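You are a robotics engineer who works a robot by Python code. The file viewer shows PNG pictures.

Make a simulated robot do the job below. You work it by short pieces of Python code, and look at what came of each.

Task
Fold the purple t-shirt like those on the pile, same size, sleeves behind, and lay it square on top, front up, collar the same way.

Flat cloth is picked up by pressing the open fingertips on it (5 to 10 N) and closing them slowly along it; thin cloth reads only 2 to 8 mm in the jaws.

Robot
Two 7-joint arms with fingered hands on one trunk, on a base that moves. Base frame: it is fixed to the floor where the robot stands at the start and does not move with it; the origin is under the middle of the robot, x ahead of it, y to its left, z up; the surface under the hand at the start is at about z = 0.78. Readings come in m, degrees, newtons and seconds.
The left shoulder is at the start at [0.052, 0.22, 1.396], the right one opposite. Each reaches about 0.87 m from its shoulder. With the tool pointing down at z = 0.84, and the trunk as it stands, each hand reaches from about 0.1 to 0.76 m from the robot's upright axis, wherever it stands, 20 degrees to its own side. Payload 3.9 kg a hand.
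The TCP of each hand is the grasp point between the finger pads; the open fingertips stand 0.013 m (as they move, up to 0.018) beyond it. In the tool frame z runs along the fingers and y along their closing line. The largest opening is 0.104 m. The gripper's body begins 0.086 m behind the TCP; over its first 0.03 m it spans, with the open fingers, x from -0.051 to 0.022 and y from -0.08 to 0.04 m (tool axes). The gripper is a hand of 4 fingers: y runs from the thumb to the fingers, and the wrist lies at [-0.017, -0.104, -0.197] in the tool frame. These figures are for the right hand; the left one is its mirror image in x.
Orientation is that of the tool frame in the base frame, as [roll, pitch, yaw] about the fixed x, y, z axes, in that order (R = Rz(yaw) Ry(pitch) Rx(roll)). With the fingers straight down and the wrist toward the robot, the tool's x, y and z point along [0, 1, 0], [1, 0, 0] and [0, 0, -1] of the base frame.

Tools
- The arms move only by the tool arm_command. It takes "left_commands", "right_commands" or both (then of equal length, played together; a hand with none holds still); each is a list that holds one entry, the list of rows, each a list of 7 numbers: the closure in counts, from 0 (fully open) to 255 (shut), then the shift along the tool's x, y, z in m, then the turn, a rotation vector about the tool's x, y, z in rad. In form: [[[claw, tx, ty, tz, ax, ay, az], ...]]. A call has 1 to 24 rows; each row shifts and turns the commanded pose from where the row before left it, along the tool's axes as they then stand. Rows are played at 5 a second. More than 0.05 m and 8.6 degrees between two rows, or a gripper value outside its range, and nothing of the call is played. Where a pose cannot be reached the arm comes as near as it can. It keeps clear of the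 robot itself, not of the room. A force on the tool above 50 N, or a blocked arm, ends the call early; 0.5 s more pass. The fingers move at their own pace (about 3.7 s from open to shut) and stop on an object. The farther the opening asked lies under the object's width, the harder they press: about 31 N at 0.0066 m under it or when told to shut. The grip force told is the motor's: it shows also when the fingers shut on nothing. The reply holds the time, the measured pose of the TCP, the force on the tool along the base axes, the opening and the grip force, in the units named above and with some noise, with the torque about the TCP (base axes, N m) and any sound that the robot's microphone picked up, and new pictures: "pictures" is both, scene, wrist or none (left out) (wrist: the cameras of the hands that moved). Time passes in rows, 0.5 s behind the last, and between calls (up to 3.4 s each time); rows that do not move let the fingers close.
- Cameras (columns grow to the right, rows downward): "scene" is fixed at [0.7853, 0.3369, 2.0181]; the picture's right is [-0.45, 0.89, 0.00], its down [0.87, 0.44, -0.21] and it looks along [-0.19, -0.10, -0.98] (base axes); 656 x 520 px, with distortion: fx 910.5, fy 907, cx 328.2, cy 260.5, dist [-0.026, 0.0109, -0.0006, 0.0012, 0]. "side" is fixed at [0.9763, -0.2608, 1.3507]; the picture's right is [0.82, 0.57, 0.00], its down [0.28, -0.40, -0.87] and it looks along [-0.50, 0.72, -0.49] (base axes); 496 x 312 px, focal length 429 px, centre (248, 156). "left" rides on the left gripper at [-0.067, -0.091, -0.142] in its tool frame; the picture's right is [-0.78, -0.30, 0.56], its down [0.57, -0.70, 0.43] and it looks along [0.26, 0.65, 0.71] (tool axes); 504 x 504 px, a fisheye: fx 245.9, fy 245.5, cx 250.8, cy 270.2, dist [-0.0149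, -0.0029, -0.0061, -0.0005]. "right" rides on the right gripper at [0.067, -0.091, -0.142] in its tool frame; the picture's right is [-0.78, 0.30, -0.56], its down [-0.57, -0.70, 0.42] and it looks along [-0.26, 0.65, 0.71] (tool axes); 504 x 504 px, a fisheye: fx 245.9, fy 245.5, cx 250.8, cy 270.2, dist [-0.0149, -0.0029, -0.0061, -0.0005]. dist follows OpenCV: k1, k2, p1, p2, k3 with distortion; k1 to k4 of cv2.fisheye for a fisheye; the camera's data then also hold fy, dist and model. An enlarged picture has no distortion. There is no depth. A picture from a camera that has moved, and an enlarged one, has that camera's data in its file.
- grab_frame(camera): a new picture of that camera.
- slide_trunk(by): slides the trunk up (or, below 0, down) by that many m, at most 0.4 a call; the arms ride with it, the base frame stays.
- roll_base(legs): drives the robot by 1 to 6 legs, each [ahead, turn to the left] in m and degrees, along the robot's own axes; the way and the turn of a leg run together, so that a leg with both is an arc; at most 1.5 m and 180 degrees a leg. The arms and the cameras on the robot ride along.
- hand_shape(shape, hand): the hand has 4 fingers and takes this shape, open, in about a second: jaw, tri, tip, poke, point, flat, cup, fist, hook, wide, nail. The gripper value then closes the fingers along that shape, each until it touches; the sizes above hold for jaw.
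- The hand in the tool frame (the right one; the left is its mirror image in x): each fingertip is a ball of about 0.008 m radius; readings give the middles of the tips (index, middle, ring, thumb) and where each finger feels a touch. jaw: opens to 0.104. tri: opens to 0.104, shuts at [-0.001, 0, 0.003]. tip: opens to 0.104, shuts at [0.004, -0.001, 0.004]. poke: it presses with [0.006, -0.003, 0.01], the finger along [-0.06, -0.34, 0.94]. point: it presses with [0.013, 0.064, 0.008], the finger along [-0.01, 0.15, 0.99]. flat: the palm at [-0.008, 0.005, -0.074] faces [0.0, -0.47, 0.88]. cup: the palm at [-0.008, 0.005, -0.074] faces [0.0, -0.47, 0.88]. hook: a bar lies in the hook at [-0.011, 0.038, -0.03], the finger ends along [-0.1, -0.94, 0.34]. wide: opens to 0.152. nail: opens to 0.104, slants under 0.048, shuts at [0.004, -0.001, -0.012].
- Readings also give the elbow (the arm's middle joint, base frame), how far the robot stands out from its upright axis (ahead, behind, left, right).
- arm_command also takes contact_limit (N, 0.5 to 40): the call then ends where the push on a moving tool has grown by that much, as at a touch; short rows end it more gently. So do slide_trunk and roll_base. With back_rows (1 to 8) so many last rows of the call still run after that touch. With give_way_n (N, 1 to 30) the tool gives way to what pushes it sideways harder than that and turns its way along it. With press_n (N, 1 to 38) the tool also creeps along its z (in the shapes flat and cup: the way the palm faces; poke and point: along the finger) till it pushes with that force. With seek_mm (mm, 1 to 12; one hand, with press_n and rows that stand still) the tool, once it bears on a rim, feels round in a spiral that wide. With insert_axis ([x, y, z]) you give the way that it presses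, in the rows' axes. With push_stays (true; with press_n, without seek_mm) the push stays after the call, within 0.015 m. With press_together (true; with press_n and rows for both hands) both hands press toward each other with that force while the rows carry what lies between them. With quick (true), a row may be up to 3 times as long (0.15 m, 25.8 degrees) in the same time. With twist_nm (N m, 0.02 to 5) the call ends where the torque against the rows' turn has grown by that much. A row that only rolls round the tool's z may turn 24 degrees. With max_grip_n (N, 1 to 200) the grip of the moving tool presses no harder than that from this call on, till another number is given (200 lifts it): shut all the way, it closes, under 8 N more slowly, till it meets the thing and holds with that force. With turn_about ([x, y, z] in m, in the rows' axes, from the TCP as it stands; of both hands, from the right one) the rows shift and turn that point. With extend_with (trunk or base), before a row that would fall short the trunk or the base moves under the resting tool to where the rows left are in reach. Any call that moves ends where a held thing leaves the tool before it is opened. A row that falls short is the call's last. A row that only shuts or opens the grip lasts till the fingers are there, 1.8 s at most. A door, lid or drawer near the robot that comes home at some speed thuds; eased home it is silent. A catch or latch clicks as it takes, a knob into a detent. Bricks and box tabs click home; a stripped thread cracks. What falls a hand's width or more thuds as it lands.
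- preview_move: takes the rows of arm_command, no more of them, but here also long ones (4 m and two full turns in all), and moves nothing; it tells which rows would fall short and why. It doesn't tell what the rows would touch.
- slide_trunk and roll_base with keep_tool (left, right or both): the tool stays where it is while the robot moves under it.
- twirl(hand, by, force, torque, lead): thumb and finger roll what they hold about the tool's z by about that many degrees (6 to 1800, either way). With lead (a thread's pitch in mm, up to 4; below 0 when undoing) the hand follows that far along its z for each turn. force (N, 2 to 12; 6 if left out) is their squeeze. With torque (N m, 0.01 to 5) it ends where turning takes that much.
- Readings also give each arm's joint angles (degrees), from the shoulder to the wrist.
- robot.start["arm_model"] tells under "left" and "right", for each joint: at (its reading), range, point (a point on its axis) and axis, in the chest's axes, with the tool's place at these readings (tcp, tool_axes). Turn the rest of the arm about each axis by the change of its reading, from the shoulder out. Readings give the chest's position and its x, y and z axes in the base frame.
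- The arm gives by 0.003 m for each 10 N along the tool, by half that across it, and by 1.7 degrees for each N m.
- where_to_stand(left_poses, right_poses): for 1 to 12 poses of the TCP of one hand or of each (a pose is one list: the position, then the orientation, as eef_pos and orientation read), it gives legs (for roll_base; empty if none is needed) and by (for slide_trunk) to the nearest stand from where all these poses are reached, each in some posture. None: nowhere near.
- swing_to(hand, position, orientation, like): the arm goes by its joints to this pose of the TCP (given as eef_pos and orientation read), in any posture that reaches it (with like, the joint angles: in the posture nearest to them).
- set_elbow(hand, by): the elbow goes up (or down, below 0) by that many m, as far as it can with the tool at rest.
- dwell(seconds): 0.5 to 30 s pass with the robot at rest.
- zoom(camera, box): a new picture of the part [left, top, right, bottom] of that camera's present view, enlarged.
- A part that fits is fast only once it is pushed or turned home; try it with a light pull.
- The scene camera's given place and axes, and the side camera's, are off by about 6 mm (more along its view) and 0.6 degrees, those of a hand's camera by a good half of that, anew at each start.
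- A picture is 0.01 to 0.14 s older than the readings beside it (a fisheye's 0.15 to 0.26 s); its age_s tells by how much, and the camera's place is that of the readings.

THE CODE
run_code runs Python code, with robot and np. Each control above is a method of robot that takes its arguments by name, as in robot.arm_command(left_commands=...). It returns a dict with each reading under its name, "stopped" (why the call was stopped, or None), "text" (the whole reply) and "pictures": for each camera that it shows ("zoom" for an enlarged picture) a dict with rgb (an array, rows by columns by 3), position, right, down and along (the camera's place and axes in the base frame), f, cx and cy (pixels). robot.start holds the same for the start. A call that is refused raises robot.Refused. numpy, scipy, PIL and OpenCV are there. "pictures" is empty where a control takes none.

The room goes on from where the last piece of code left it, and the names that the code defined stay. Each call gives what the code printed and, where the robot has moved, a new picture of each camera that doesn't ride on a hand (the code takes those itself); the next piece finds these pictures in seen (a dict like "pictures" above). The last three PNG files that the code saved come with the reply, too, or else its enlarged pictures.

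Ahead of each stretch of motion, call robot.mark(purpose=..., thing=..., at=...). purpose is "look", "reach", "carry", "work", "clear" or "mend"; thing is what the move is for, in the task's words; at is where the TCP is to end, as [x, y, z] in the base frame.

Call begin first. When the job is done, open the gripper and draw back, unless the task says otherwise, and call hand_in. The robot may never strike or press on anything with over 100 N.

Request:
begin()

```text
The code runs in /workdir/runs/start0.
clock: 0.0
left_eef_pos: [0.3325, 0.365, 1.0306]
left_orientation: [179.7, 0.1, 89.7]
left_wrist_force: [0.0, 0.0, 0.0]
left_moment: [0.0, 0.0, 0.0]
left_finger_gap: 0.1037
left_gripper_force: 0.0
left_shape: jaw
left_fingertips: [[-0.012, 0.0593, 0.0028], [0.0115, 0.0605, 0.0038], [0.0353, 0.0598, -0.0001], [-0.0004, -0.0601, 0.0008]]
left_joint angles: [-58.4, 66.0, 8.4, 141.6, 19.9, -37.9, 45.3]
left_elbow: [-0.091, 0.4671, 1.3428]
right_eef_pos: [0.6192, -0.0073, 1.0453]
right_orientation: [-179.9, 0.2, 89.7]
right_wrist_force: [0.0, 0.0, 0.0]
right_moment: [0.0, 0.0, 0.0]
right_finger_gap: 0.1037
right_gripper_force: 0.0
right_shape: jaw
right_fingertips: [[0.0115, 0.0586, 0.0028], [-0.0105, 0.0602, 0.0035], [-0.0356, 0.0594, -0.0001], [-0.0004, -0.0603, 0.0009]]
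right_joint angles: [85.7, 38.5, -106.8, 97.4, 42.6, -55.4, 102.5]
right_elbow: [0.369, -0.301, 1.3989]
trunk travel left (down, up): [-0.839, 0.101]
robot x, y, heading: [-0.002, 0.0058, -0.1]
stands out: [0.7, 0.24, 0.54, 0.38]
chest position: [0.0, 0.0003, 1.3863]
chest axes: [[1.0, -0.0001, -0.0001], [0.0001, 1.0, -0.0001], [0.0001, 0.0001, 1.0]]
at 0 s; pictures: scene, side
```

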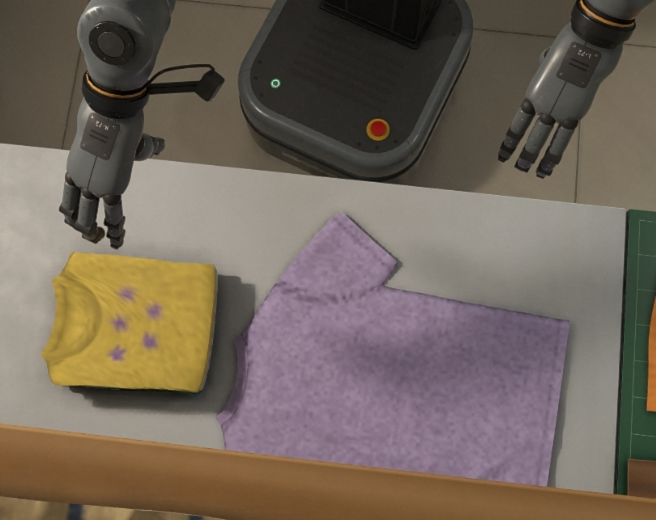

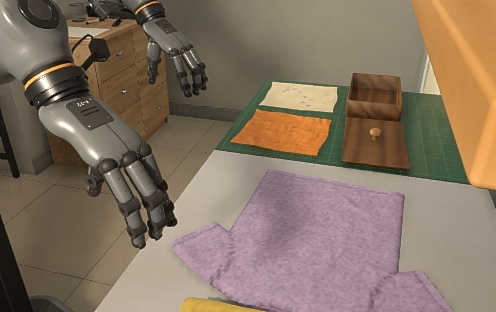

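```python
import numpy as np, cv2, json
from PIL import Image
print(robot.start.keys())
for k,v in robot.start['pictures'].items():
    print(k,{a:(b if a!='rgb' else b.shape) for a,b in v.items()})
print(robot.start['arm_model'])
P0={}
for c in ['scene','side','left','right']:
    r=robot.grab_frame(camera=c)
    P0[c]=r['pictures'][c]
    print(c,{a:(b if a!='rgb' else b.shape) for a,b in P0[c].items()})
def save(name,rgb,s=1):
    im=Image.fromarray(np.asarray(rgb).astype(np.uint8))
    if s!=1: im=im.resize((int(im.width*s),int(im.height*s)),Image.LANCZOS)
    im.save(name)
save('a_scene.png',P0['scene']['rgb'],2)
save('a_left.png',P0['left']['rgb'],2)
save('a_right.png',P0['right']['rgb'],2)
```

```text
dict_keys(['stopped', 'text', 'clock', 'left_eef_pos', 'left_orientation', 'left_wrist_force', 'left_moment', 'left_finger_gap', 'left_gripper_force', 'left_shape', 'left_fingertips', 'left_joint angles', 'left_elbow', 'right_eef_pos', 'right_orientation', 'right_wrist_force', 'right_moment', 'right_finger_gap', 'right_gripper_force', 'right_shape', 'right_fingertips', 'right_joint angles', 'right_elbow', 'trunk travel left (down, up)', 'robot x, y, heading', 'stands out', 'chest position', 'chest axes', 'pictures', 'arm_model'])
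scene {'position': array([0.7853, 0.3369, 2.0181]), 'right': array([-0.4505,  0.8928,  0.    ]), 'down': array([ 0.8721,  0.4401, -0.2142]), 'along': array([-0.1912, -0.0965, -0.9768]), 'f': 910.5, 'cx': 328.2, 'cy': 260.5, 'fy': 907.0, 'dist': array([-0.026 ,  0.0109, -0.0006,  0.0012,  0.    ]), 'model': 'radial', 'age_s': 0.066, 'rgb': (520, 656, 3)}
right {'position': array([0.5294, 0.0613, 1.1871]), 'right': array([ 0.2922, -0.7754,  0.5598]), 'down': array([-0.7051, -0.5702, -0.4216]), 'along': array([ 0.6461, -0.2716, -0.7133]), 'f': 245.9, 'cx': 250.8, 'cy': 270.2, 'fy': 245.5, 'dist': array([-0.0149, -0.0029, -0.0061, -0.0005]), 'model': 'fisheye', 'age_s': 0.206, 'rgb': (504, 504, 3)}
left {'position': array([0.2409, 0.2994, 1.172 ]), 'right': array([-0.298 , -0.7752, -0.5569]), 'down': array([-0.6946,  0.5764, -0.4305]), 'along': array([ 0.6547,  0.2586, -0.7102]), 'f': 245.9, 'cx': 250.8, 'cy': 270.2, 'fy': 245.5, 'dist': array([-0.0149, -0.0029, -0.0061, -0.0005]), 'model': 'fisheye', 'age_s': 0.176, 'rgb': (504, 504, 3)}
side {'position': array([ 0.9763, -0.2608,  1.3507]), 'right': array([0.82  , 0.5723, 0.    ]), 'down': array([ 0.2781, -0.3984, -0.8741]), 'along': array([-0.5003,  0.7167, -0.4858]), 'f': 428.6, 'cx': 248.0, 'cy': 156.0, 'age_s': 0.117, 'rgb': (312, 496, 3)}
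{'left': {'at': [-58.4, 66.03, 8.45, 141.55, 19.87, -37.87, 45.29], 'range': [[-66.0, 170.0], [-23.0, 147.0], [-147.0, 147.0], [2.0, 144.0], [-164.0, 164.0], [-115.0, 115.0], [-172.0, 172.0]], 'point': [[0.0698, 0.1534, 0.0001], [0.0523, 0.22, 0.0094], [0.0037, 0.2912, 0.0002], [-0.0916, 0.4671, -0.043], [0.0018, 0.4417, -0.1015], [0.2268, 0.3826, -0.1595], [0.2602, 0.3823, -0.2032]], 'axis': [[0.0, -0.9553, -0.2956], [0.5241, 0.2518, -0.8136], [0.5606, -0.8212, 0.107], [-0.5572, -0.4696, -0.6849], [-0.82, 0.4415, 0.3644], [-0.5686, -0.7015, -0.4297], [-0.6068, 0.005, 0.7948]], 'slides': [False, False, False, False, False, False, False], 'tcp': [0.3324, 0.3648, -0.3554], 'tool_axes': [[0.0054, 1.0, -0.0022], [1.0, -0.0053, 0.0063], [0.0063, -0.0023, -1.0]]}, 'right': {'at': [85.68, 38.47, -106.77, 97.36, 42.56, -55.37, 102.47], 'range': [[-66.0, 170.0], [-23.0, 147.0], [-147.0, 147.0], [2.0, 144.0], [-164.0, 164.0], [-115.0, 115.0], [-172.0, 172.0]], 'point': [[0.0698, -0.1537, 0.0001], [0.0903, -0.2176, 0.0182], [0.1709, -0.2495, 0.0217], [0.3686, -0.3013, 0.0131], [0.4195, -0.2219, -0.0494], [0.5147, -0.0232, -0.144], [0.5477, -0.0235, -0.188]], 'axis': [[0.0, -0.9554, 0.2954], [-0.0752, -0.2946, -0.9527], [0.9291, -0.3675, 0.0403], [0.1764, 0.5366, 0.8252], [0.2032, 0.8005, -0.5639], [0.7814, 0.2145, 0.586], [0.601, -0.0056, -0.7993]], 'slides': [False, False, False, False, False, False, False], 'tcp': [0.619, -0.0076, -0.3407], 'tool_axes': [[0.0045, 1.0, -0.0037], [1.0, -0.0045, -0.001], [-0.0011, -0.0037, -1.0]]}}
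scene {'position': array([0.7853, 0.3369, 2.0181]), 'right': array([-0.4505,  0.8928,  0.    ]), 'down': array([ 0.8721,  0.4401, -0.2142]), 'along': array([-0.1912, -0.0965, -0.9768]), 'f': 910.5, 'cx': 328.2, 'cy': 260.5, 'fy': 907.0, 'dist': array([-0.026 ,  0.0109, -0.0006,  0.0012,  0.    ]), 'model': 'radial', 'age_s': 0.066, 'rgb': (520, 656, 3)}
side {'position': array([ 0.9763, -0.2608,  1.3507]), 'right': array([0.82  , 0.5723, 0.    ]), 'down': array([ 0.2781, -0.3984, -0.8741]), 'along': array([-0.5003,  0.7167, -0.4858]), 'f': 428.6, 'cx': 248.0, 'cy': 156.0, 'age_s': 0.117, 'rgb': (312, 496, 3)}
left {'position': array([0.2409, 0.2994, 1.172 ]), 'right': array([-0.298 , -0.7752, -0.5569]), 'down': array([-0.6946,  0.5764, -0.4305]), 'along': array([ 0.6547,  0.2586, -0.7102]), 'f': 245.9, 'cx': 250.8, 'cy': 270.2, 'fy': 245.5, 'dist': array([-0.0149, -0.0029, -0.0061, -0.0005]), 'model': 'fisheye', 'age_s': 0.176, 'rgb': (504, 504, 3)}
right {'position': array([0.5294, 0.0613, 1.1871]), 'right': array([ 0.2922, -0.7754,  0.5598]), 'down': array([-0.7051, -0.5702, -0.4216]), 'along': array([ 0.6461, -0.2716, -0.7133]), 'f': 245.9, 'cx': 250.8, 'cy': 270.2, 'fy': 245.5, 'dist': array([-0.0149, -0.0029, -0.0061, -0.0005]), 'model': 'fisheye', 'age_s': 0.206, 'rgb': (504, 504, 3)}
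at 0 s; pictures: a_scene.png, a_left.png, a_right.png
```

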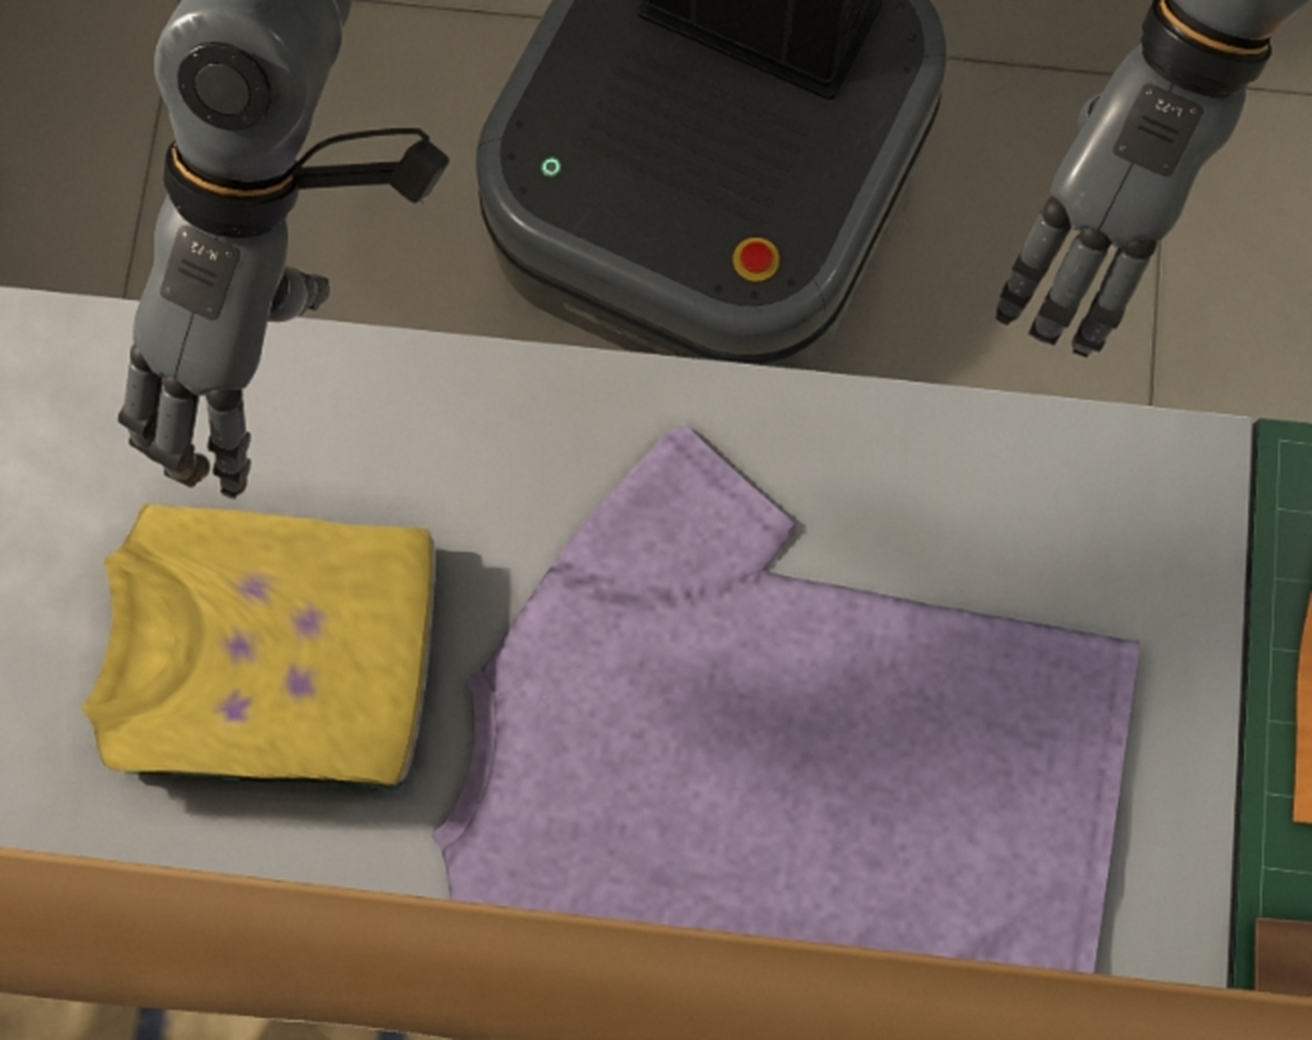

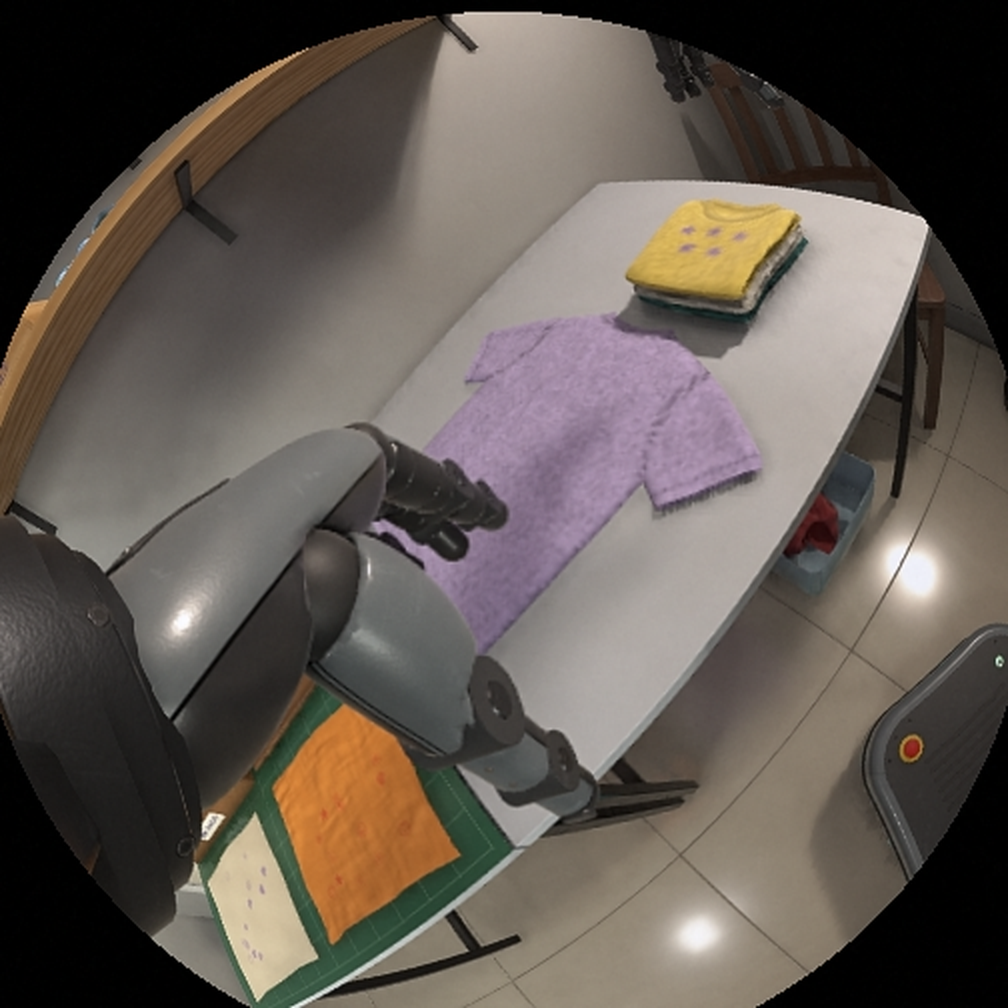

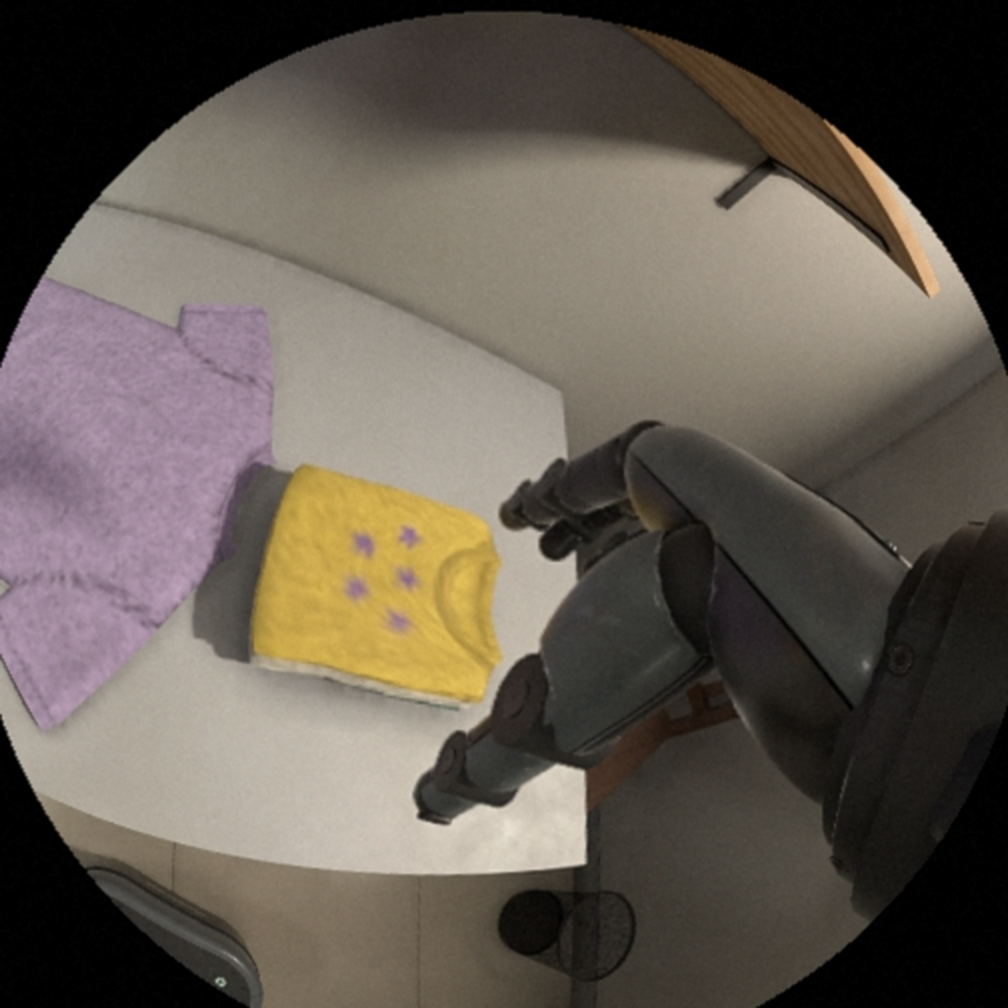

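```python
def proj(cam,P):
    P=np.asarray(P,float); sh=P.shape[:-1]; P=P.reshape(-1,3)-cam['position']
    x=P@cam['right']; y=P@cam['down']; z=P@cam['along']
    fx=cam['f']; fy=cam.get('fy',fx); m=cam.get('model')
    if m=='fisheye':
        r=np.hypot(x,y); th=np.arctan2(r,z); k=cam['dist']
        td=th*(1+k[0]*th**2+k[1]*th**4+k[2]*th**6+k[3]*th**8)
        s=td/np.maximum(r,1e-9); u=x*s; v=y*s
        u[th>1.35]=1e3
    else:
        u=x/z; v=y/z
        if m=='radial':
            k1,k2,p1,p2,k3=cam['dist']; r2=u*u+v*v
            rad=1+k1*r2+k2*r2**2+k3*r2**3
            u,v=u*rad+2*p1*u*v+p2*(r2+2*u*u), v*rad+p1*(r2+2*v*v)+2*p2*u*v
        u[z<=0]=1e3
    return np.stack([u*fx+cam['cx'],v*fy+cam['cy']],-1).reshape(*sh,2)
def ray(cam,px):
    px=np.asarray(px,float).reshape(-1,1,2)
    fx=cam['f']; fy=cam.get('fy',fx); m=cam.get('model')
    K=np.array([[fx,0,cam['cx']],[0,fy,cam['cy']],[0,0,1]])
    if m=='fisheye':
        u=(px[:,0,0]-cam['cx'])/fx; v=(px[:,0,1]-cam['cy'])/fy; td=np.hypot(u,v); th=td.copy(); k=cam['dist']
        for _ in range(30): th=td/(1+k[0]*th**2+k[1]*th**4+k[2]*th**6+k[3]*th**8)
        d=np.stack([np.sin(th)*u/td,np.sin(th)*v/td,np.cos(th)],-1)
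    else:
        n=cv2.undistortPoints(px,K,np.asarray(cam['dist']) if m=='radial' else None)[:,0]
        d=np.c_[n,np.ones(len(n))]
    D=d@np.array([cam['right'],cam['down'],cam['along']])
    return D/np.linalg.norm(D,axis=1,keepdims=True)
def onz(cam,px,z):
    D=ray(cam,px); t=(z-cam['position'][2])/D[:,2]
    return cam['position']+D*t[:,None]
def tri(obs):
    A=np.zeros((3,3)); b=np.zeros(3); L=[]
    for cam,px in obs:
        d=ray(cam,px)[0]; M=np.eye(3)-np.outer(d,d); A+=M; b+=M@cam['position']; L.append((M,cam['position']))
    p=np.linalg.solve(A,b)
    return p,[float(np.linalg.norm(M@(p-c))) for M,c in L]
np.set_printoptions(precision=4,suppress=True,linewidth=160)
def ortho(cam,z,xr=(0.1,1.2),yr=(-0.4,0.9),res=0.001,grid=0.1):
    # picture: up = +x, left = +y
    xs=np.arange(xr[1],xr[0],-res); ys=np.arange(yr[1],yr[0],-res)
    X,Y=np.meshgrid(xs,ys,indexing='ij')
    uv=proj(cam,np.stack([X,Y,np.full_like(X,z)],-1)).astype(np.float32)
    im=cv2.remap(np.ascontiguousarray(cam['rgb']).astype(np.uint8),uv[...,0],uv[...,1],cv2.INTER_CUBIC)
    if grid:
        for x in np.arange(np.ceil(xr[0]/grid)*grid,xr[1],grid):
            r=int(round((xr[1]-x)/res)); im[r:r+1,::4]=(0,255,255); cv2.putText(im,'%.2f'%x,(2,r-2),0,0.45,(255,0,0),1)
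        for y in np.arange(np.ceil(yr[0]/grid)*grid,yr[1],grid):
            c=int(round((yr[1]-y)/res)); im[::4,c:c+1]=(0,255,255); cv2.putText(im,'%.2f'%y,(c+2,12),0,0.45,(255,0,0),1)
    return im
save('o_scene.png',ortho(P0['scene'],0.78))
save('o_left.png',ortho(P0['left'],0.78))
save('o_side.png',ortho(P0['side'],0.78))
```

```text
at 0 s; pictures: o_scene.png, o_left.png, o_side.png
```

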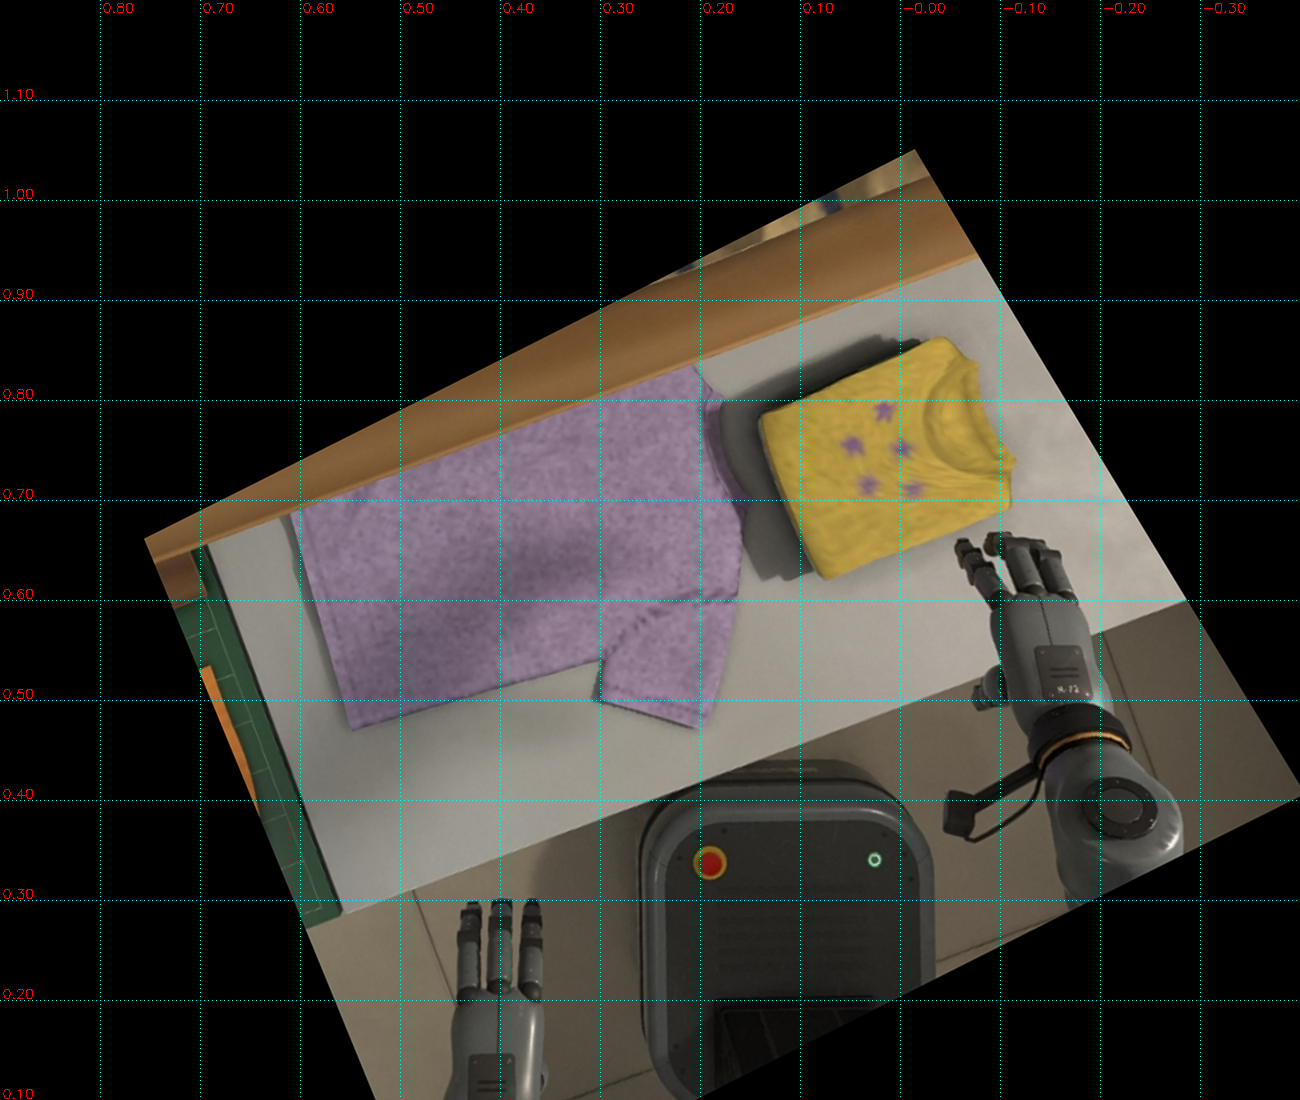

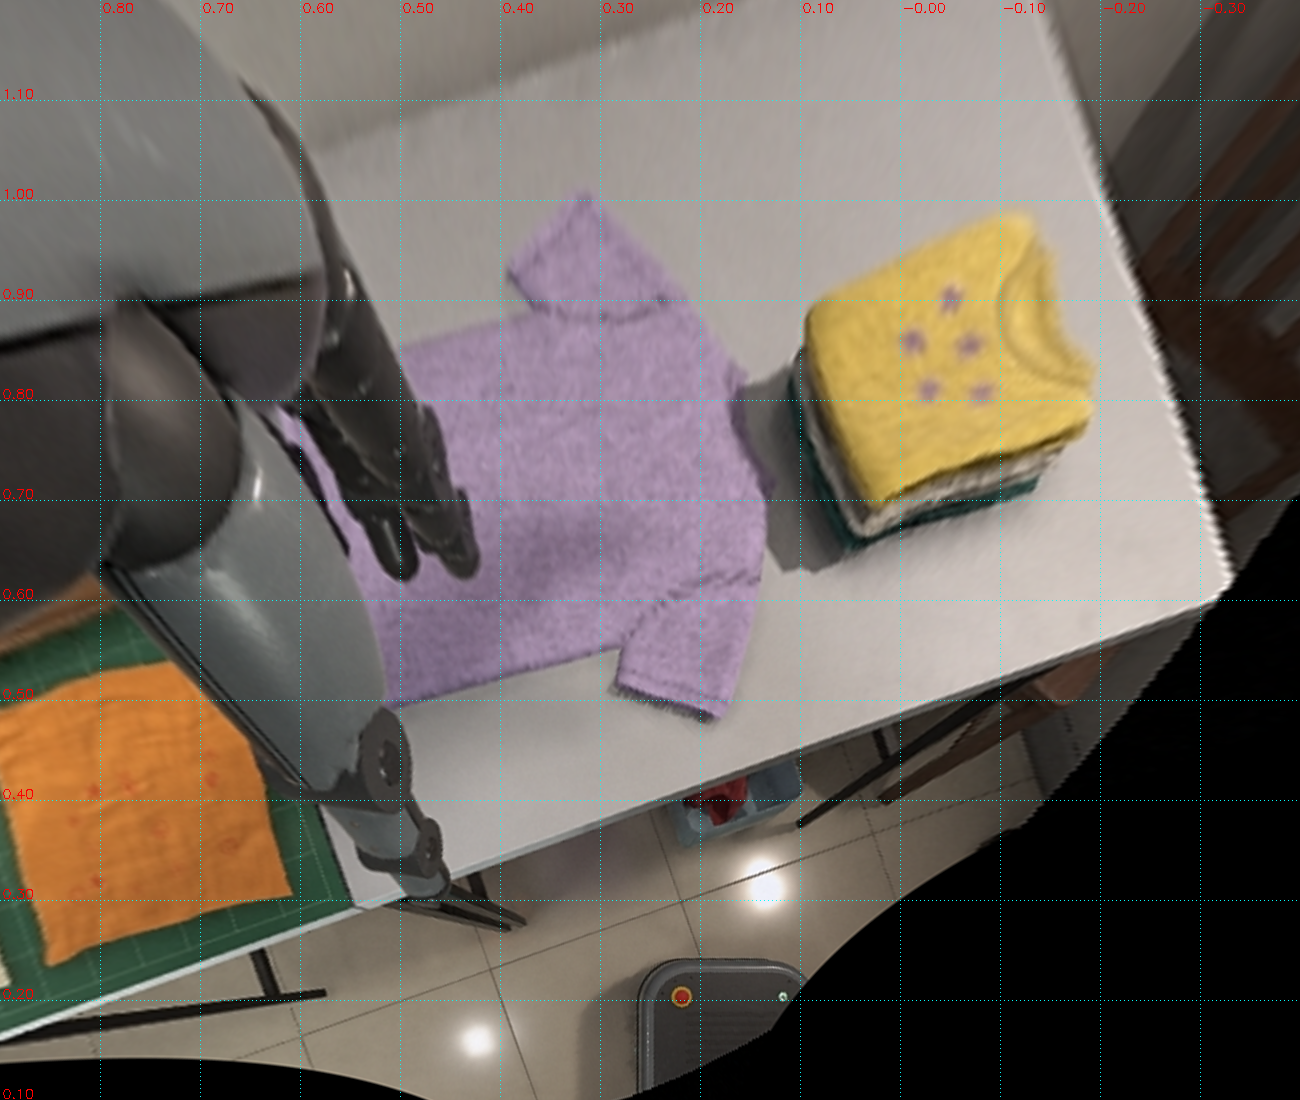

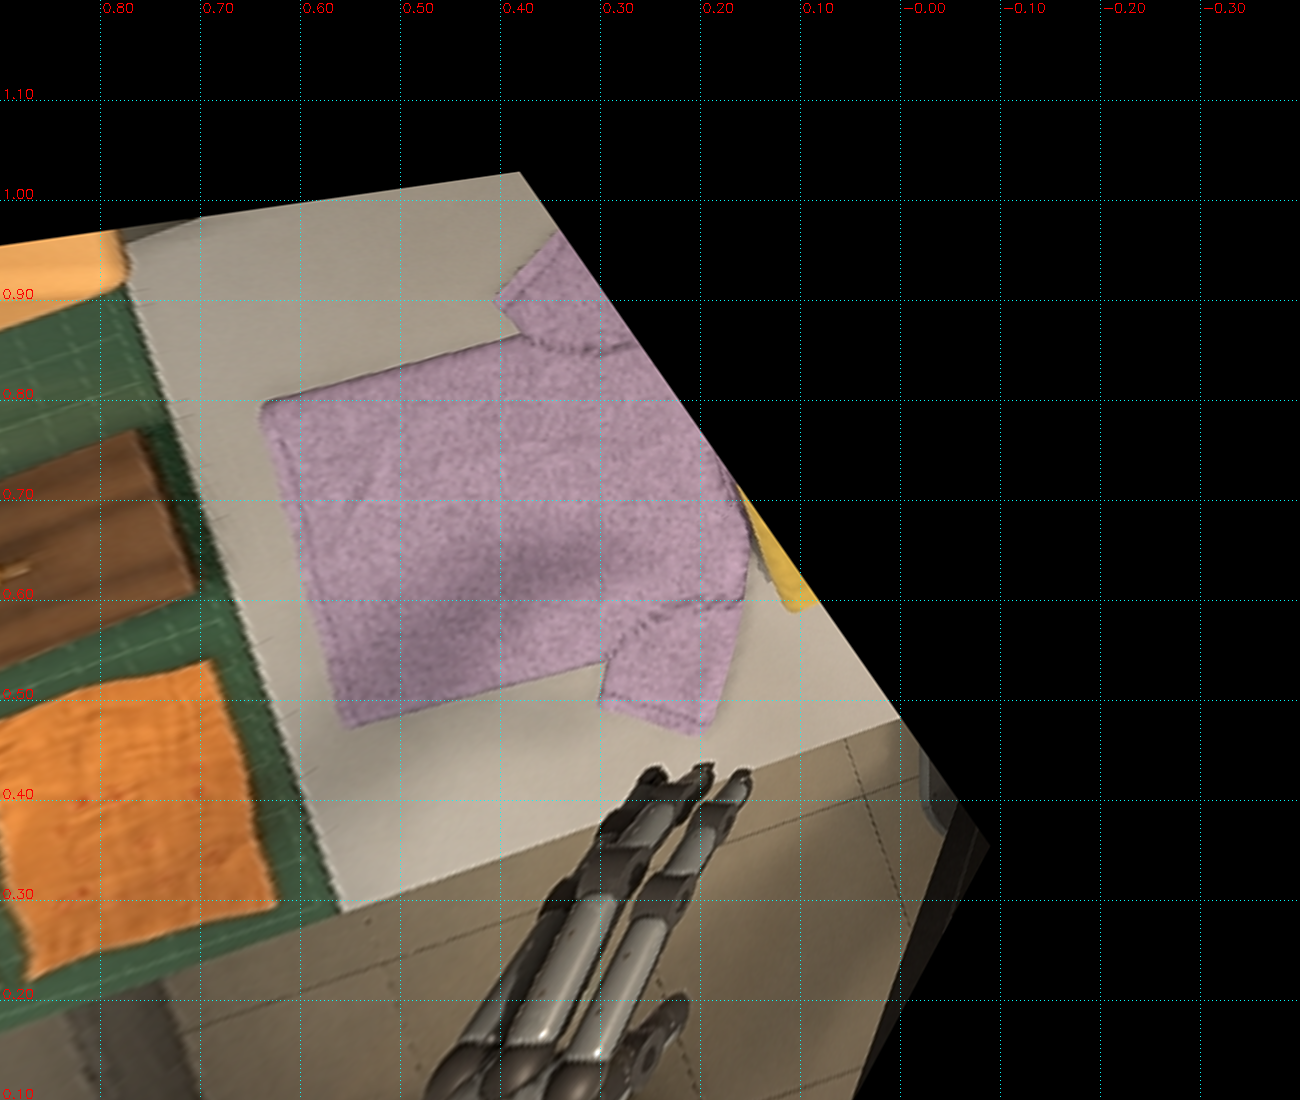

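```python
Z={}
Z['pile']=robot.zoom(camera='scene',box=[20,220,280,440])['pictures']['zoom']
Z['pl']=robot.zoom(camera='left',box=[300,80,420,180])['pictures']['zoom']
Z['pr']=robot.zoom(camera='right',box=[90,210,270,380])['pictures']['zoom']
for k,v in Z.items():
    print(k,v['rgb'].shape,{a:b for a,b in v.items() if a!='rgb'}); save('z_%s.png'%k,v['rgb'])
```

```text
pile (521, 656, 3) {'position': array([0.7853, 0.3369, 2.0181]), 'right': array([-0.4505,  0.8928,  0.    ]), 'down': array([ 0.8721,  0.4401, -0.2142]), 'along': array([-0.1912, -0.0965, -0.9768]), 'f': 2137.2, 'cx': 748.1, 'cy': 95.6, 'age_s': 0.066}
pl (504, 504, 3) {'position': array([0.2409, 0.2994, 1.172 ]), 'right': array([-0.298 , -0.7752, -0.5569]), 'down': array([-0.6946,  0.5764, -0.4305]), 'along': array([ 0.6547,  0.2586, -0.7102]), 'f': 505.4, 'cx': -108.0, 'cy': 695.3, 'age_s': 0.176}
pr (504, 504, 3) {'position': array([0.5294, 0.0613, 1.1871]), 'right': array([ 0.2922, -0.7754,  0.5598]), 'down': array([-0.7051, -0.5702, -0.4216]), 'along': array([ 0.6461, -0.2716, -0.7133]), 'f': 537.2, 'cx': 458.6, 'cy': 175.3, 'age_s': 0.206}
at 0 s; pictures: z_pile.png, z_pl.png, z_pr.png
```

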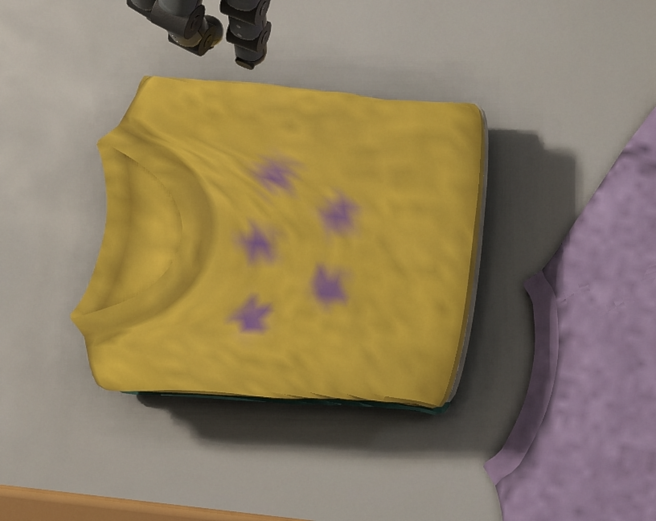

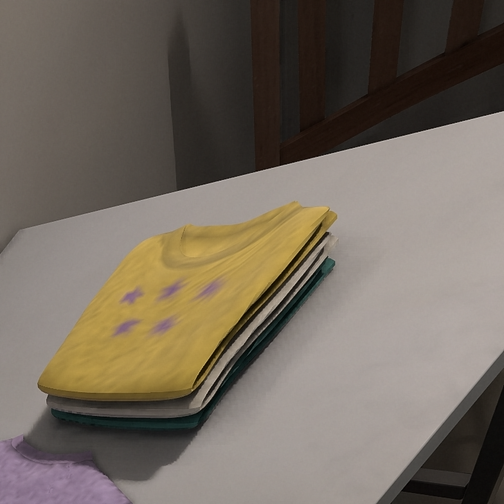

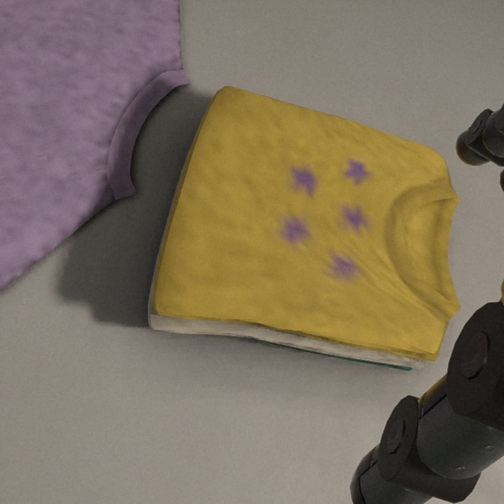

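```python
Z['s1']=robot.zoom(camera='scene',box=[200,190,600,500])['pictures']['zoom']
Z['s2']=robot.zoom(camera='side',box=[160,150,480,312])['pictures']['zoom']
Z['s3']=robot.zoom(camera='left',box=[200,130,400,330])['pictures']['zoom']
for k in ['s1','s2','s3']:
    v=Z[k];print(k,v['rgb'].shape,v['f'],v['cx'],v['cy']); save('z_%s.png'%k,v['rgb'],2)
```

```text
s1 (521, 656, 3) 1488.6 210.2 121.0
s2 (312, 496, 3) 664.3 136.4 70.2
s3 (504, 504, 3) 474.9 113.4 366.9
at 0 s; pictures: z_s1.png, z_s2.png, z_s3.png
```

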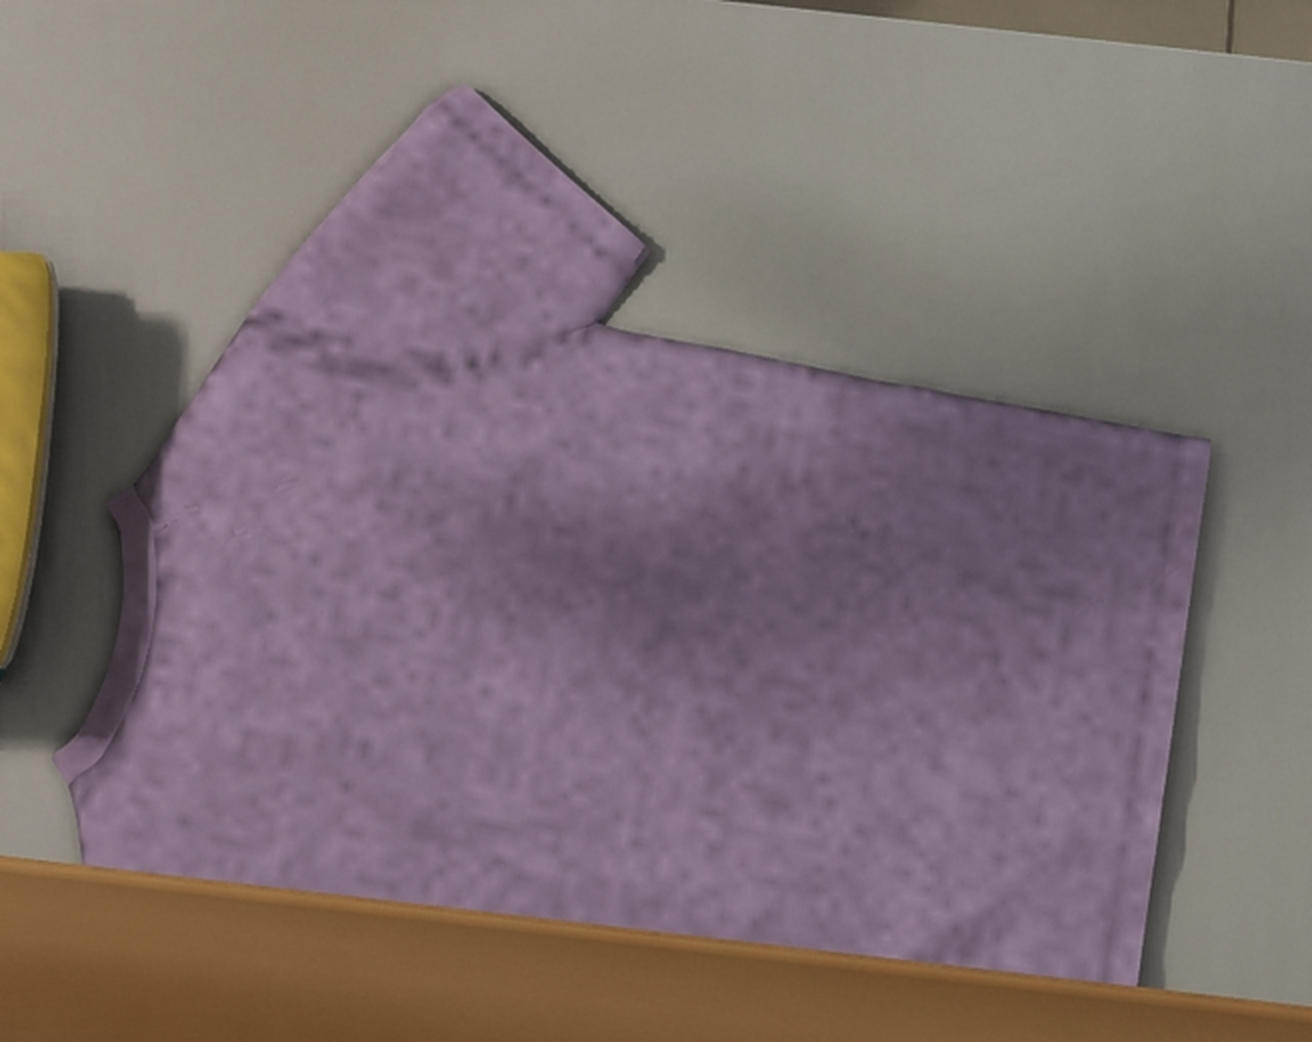

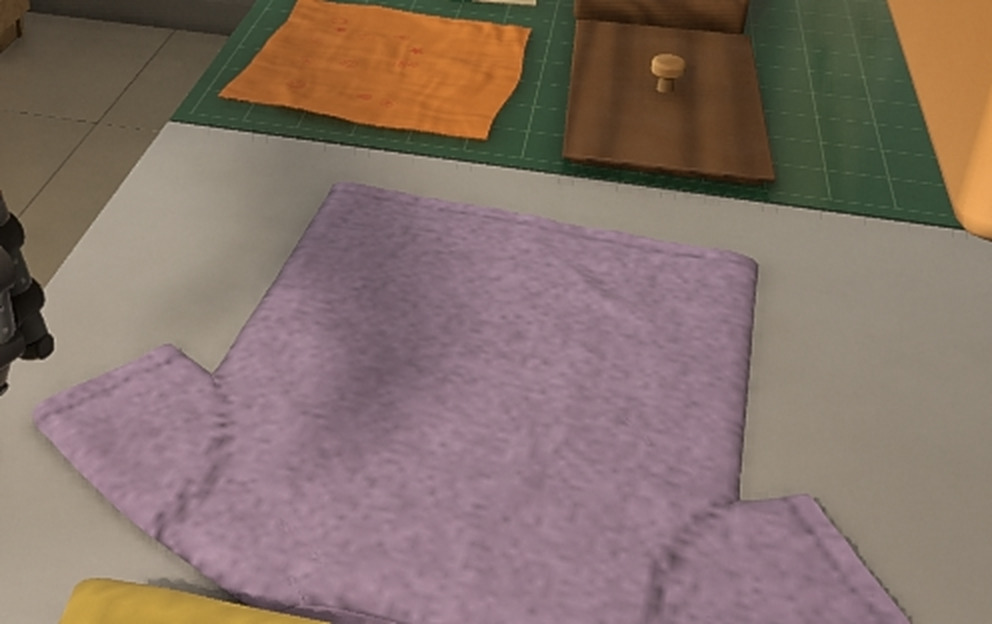

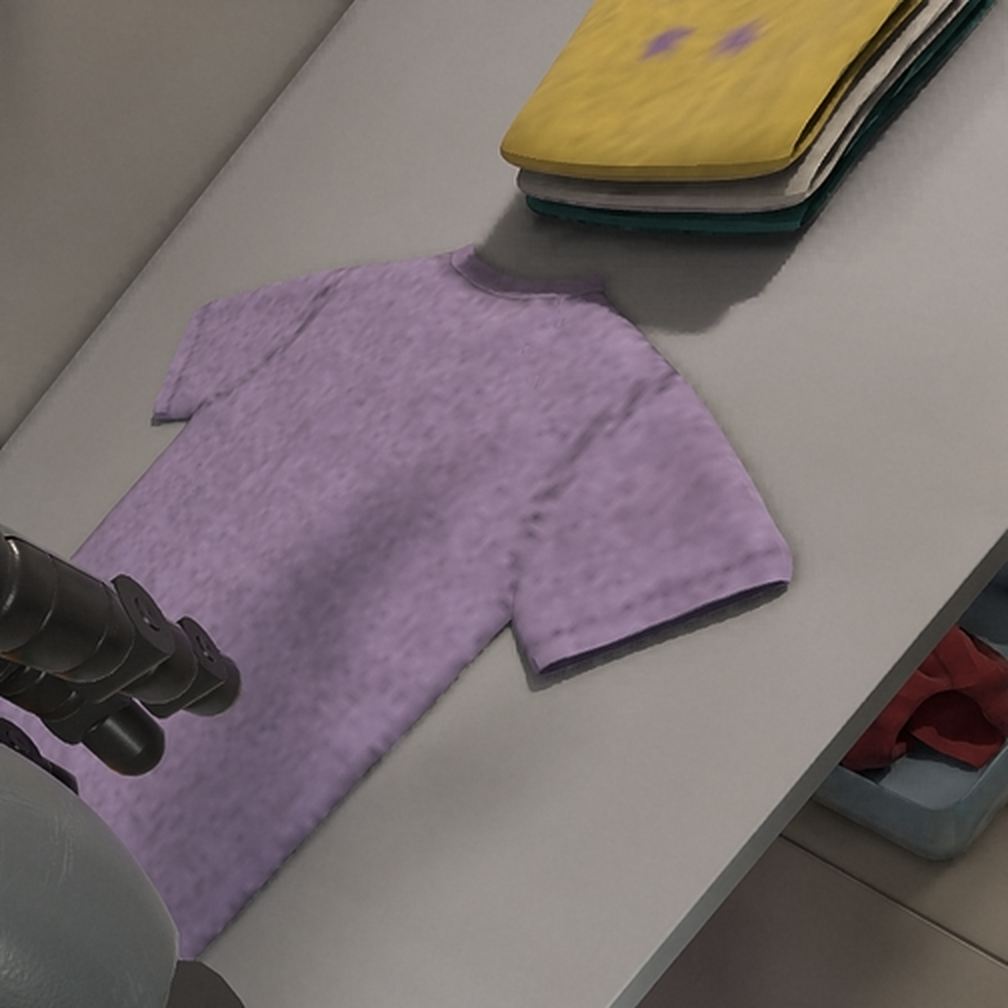

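```python
h=lambda u,v:(u/2-0.25,v/2-0.25)
R0=P0['right'];L0=P0['left'];S0=P0['scene']
pts={
 'nsl_top':[(Z['s1'],h(468,86)),(Z['s2'],h(34,412)),(Z['s3'],h(790,578)),(R0,h(50,729))],
 'nsl_low':[(Z['s1'],h(645,247)),(Z['s2'],h(170,345)),(Z['s3'],h(540,670))],
 'n_pit':[(Z['s1'],h(598,324)),(Z['s2'],h(215,375)),(Z['s3'],h(512,622))],
 'n_hem':[(Z['s1'],h(1211,441)),(Z['s2'],h(335,184))],
 'f_pit':[(Z['s2'],h(740,501)),(Z['s3'],h(188,420)),(R0,h(180,329))],
 'fsl_low':[(Z['s2'],h(812,495)),(Z['s3'],h(152,418)),(R0,h(183,305))],
 'fsl_top':[(Z['s3'],h(210,302)),(R0,h(266,309))],
 'col_f':[(Z['s1'],h(53,757)),(Z['s3'],h(472,243)),(Z['pr'],(189,83))],
 'col_n':[(Z['s1'],h(110,502)),(Z['s3'],h(603,277)),(Z['pr'],(135,194))],
 'star1':[(Z['pile'],(275,175)),(Z['pl'],(209,289)),(Z['pr'],(343,267))],
 'star2':[(Z['pile'],(339,214)),(Z['pl'],(164,326)),(Z['pr'],(295,230))],
 'star3':[(Z['pile'],(257,243)),(Z['pl'],(171,290)),(Z['pr'],(354,218))],
 'star4':[(Z['pile'],(328,285)),(Z['pl'],(125,328)),(Z['pr'],(304,179))],
 'star5':[(Z['pile'],(252,316)),(Z['pl'],(132,296)),(Z['pr'],(357,171))],
 'p_nb':[(Z['pile'],(479,105)),(Z['pl'],(191,392)),(Z['pr'],(156,313))],
 'p_fb':[(Z['pile'],(446,404)),(Z['pl'],(38,383)),(Z['pr'],(224,87))],
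 'p_nt':[(Z['pile'],(146,76)),(Z['pl'],(329,207)),(Z['pr'],(437,358))],
 'p_coln':[(Z['pile'],(98,144)),(Z['pl'],(297,201)),(Z['pr'],(461,311))],
 'p_colf':[(Z['pile'],(72,317)),(Z['pl'],(186,224)),(Z['pr'],(459,196))],
 'mat':[(S0,h(1256,419)),(Z['s2'],h(170,121)),(L0,h(517,848))],
}
for k,o in pts.items():
    p,e=tri(o); print(k,p,np.round(e,4))
save('o_right.png',ortho(P0['right'],0.78))
```

```text
nsl_top [0.475  0.1891 0.7861] [0.0132 0.0021 0.007  0.0085]
nsl_low [0.5052 0.292  0.7914] [0.009  0.0012 0.0083]
n_pit [0.5434 0.2889 0.785 ] [0.0088 0.0017 0.0091]
n_hem [0.4713 0.5498 0.7798] [0.0018 0.0018]
f_pit [0.8693 0.367  0.7864] [0.0031 0.0043 0.0074]
fsl_low [0.9011 0.3929 0.7888] [0.004  0.0034 0.0069]
fsl_top [0.9596 0.3059 0.7987] [0.0022 0.0022]
col_f [0.8031 0.163  0.7873] [0.0151 0.0092 0.0084]
col_n [0.6998 0.1349 0.7862] [0.0146 0.0084 0.0076]
star1 [ 0.7095 -0.0089  0.8426] [0.0146 0.0079 0.0077]
star2 [0.714  0.033  0.8401] [0.0144 0.008  0.0072]
star3 [0.7481 0.0009 0.8425] [0.0145 0.0082 0.0075]
star4 [0.7523 0.0473 0.8409] [0.0141 0.0079 0.0072]
star5 [0.7853 0.0175 0.8424] [0.0154 0.0087 0.0079]
p_nb [0.6242 0.0731 0.8349] [0.0133 0.0077 0.0061]
p_fb [0.7822 0.1333 0.8381] [0.017  0.01   0.0089]
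p_nt [ 0.69   -0.1015  0.8426] [0.0152 0.0068 0.0095]
p_coln [ 0.7357 -0.1104  0.8366] [0.0173 0.0085 0.0095]
p_colf [ 0.8291 -0.0723  0.8388] [0.0159 0.0088 0.0079]
mat [0.2908 0.5536 0.7798] [0.0065 0.0031 0.0084]
at 0 s; pictures: o_right.png
```

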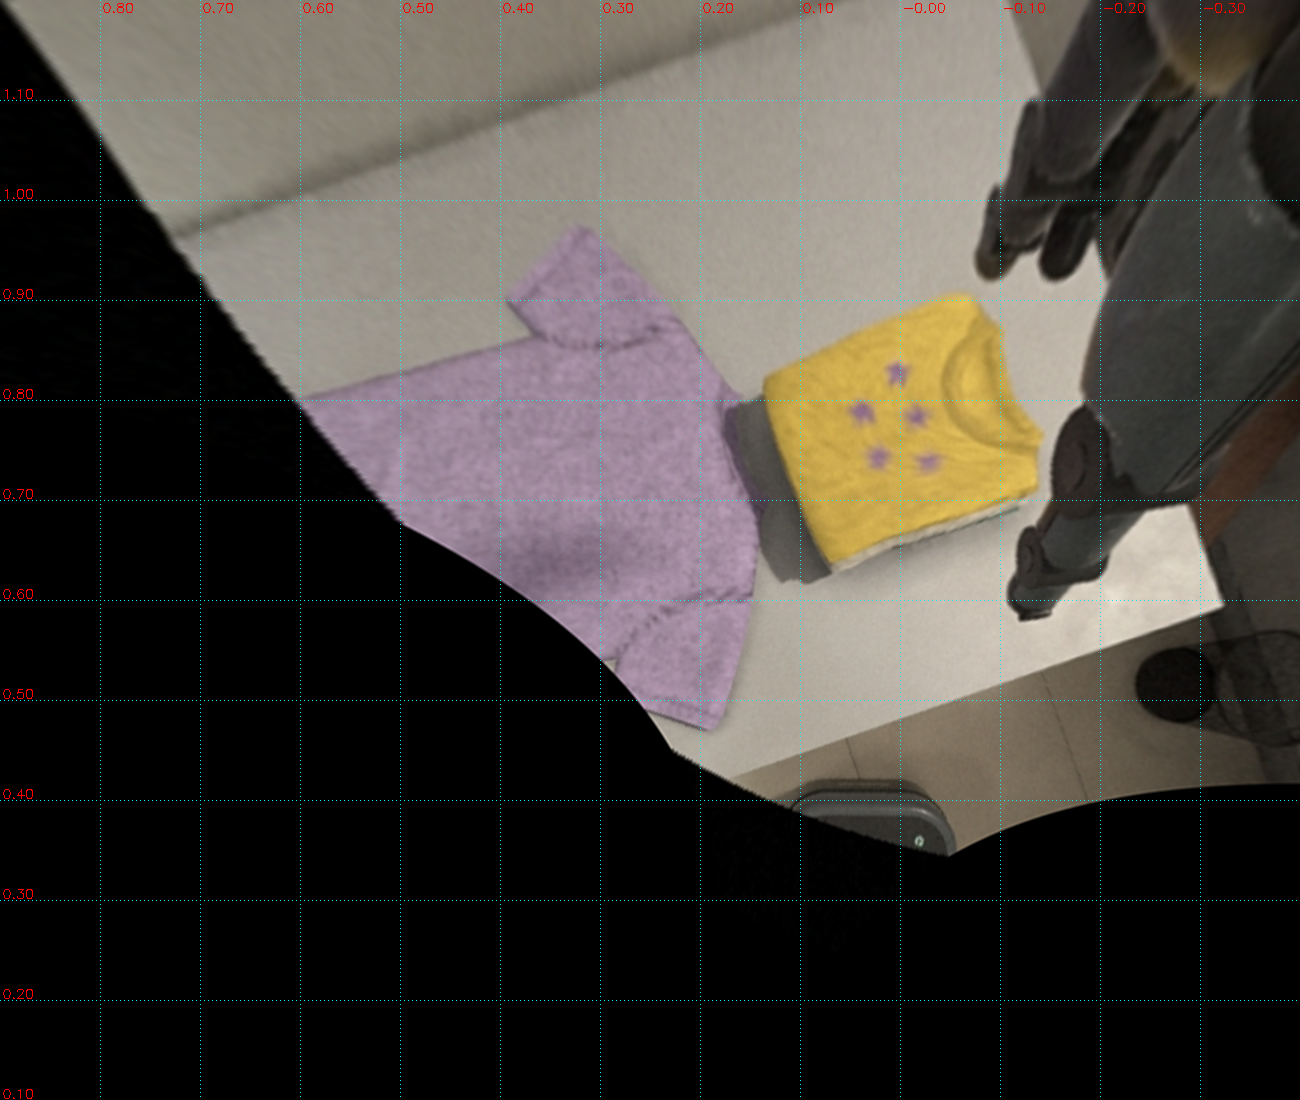

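```python
from scipy.spatial.transform import Rotation as Rot
def Rm(o): return Rot.from_euler('xyz',o,degrees=True).as_matrix()
def tips(st,hand):
    return np.array(st[hand+'_eef_pos'])+np.array(st[hand+'_fingertips'])@Rm(st[hand+'_orientation']).T
st=robot.start
def overlay(cam,P,s=2,r=0.008):
    im=cv2.resize(np.ascontiguousarray(cam['rgb']).astype(np.uint8),None,fx=s,fy=s,interpolation=cv2.INTER_CUBIC)
    for i,p in enumerate(P):
        uv=(proj(cam,p)+0.5)*s-0.5
        rr=r/np.dot(p-cam['position'],cam['along'])*cam['f']*s
        if np.all(np.abs(uv)<5000): cv2.circle(im,(int(uv[0]),int(uv[1])),int(abs(rr)),(255,0,0),1); cv2.putText(im,str(i),(int(uv[0]),int(uv[1])),0,0.5,(0,255,0),1)
    return im
Z['hr']=robot.zoom(camera='scene',box=[40,130,180,260])['pictures']['zoom']
Z['hl']=robot.zoom(camera='scene',box=[470,80,600,190])['pictures']['zoom']
Z['hs']=robot.zoom(camera='side',box=[50,40,240,260])['pictures']['zoom']
T=np.r_[tips(st,'right'),tips(st,'left')]
for k in ['hr','hl','hs']: save('z_%s.png'%k,overlay(Z[k],T,2 if k!='hs' else 3))
```

```text
at 0 s; pictures: z_hr.png, z_hl.png, z_hs.png
```

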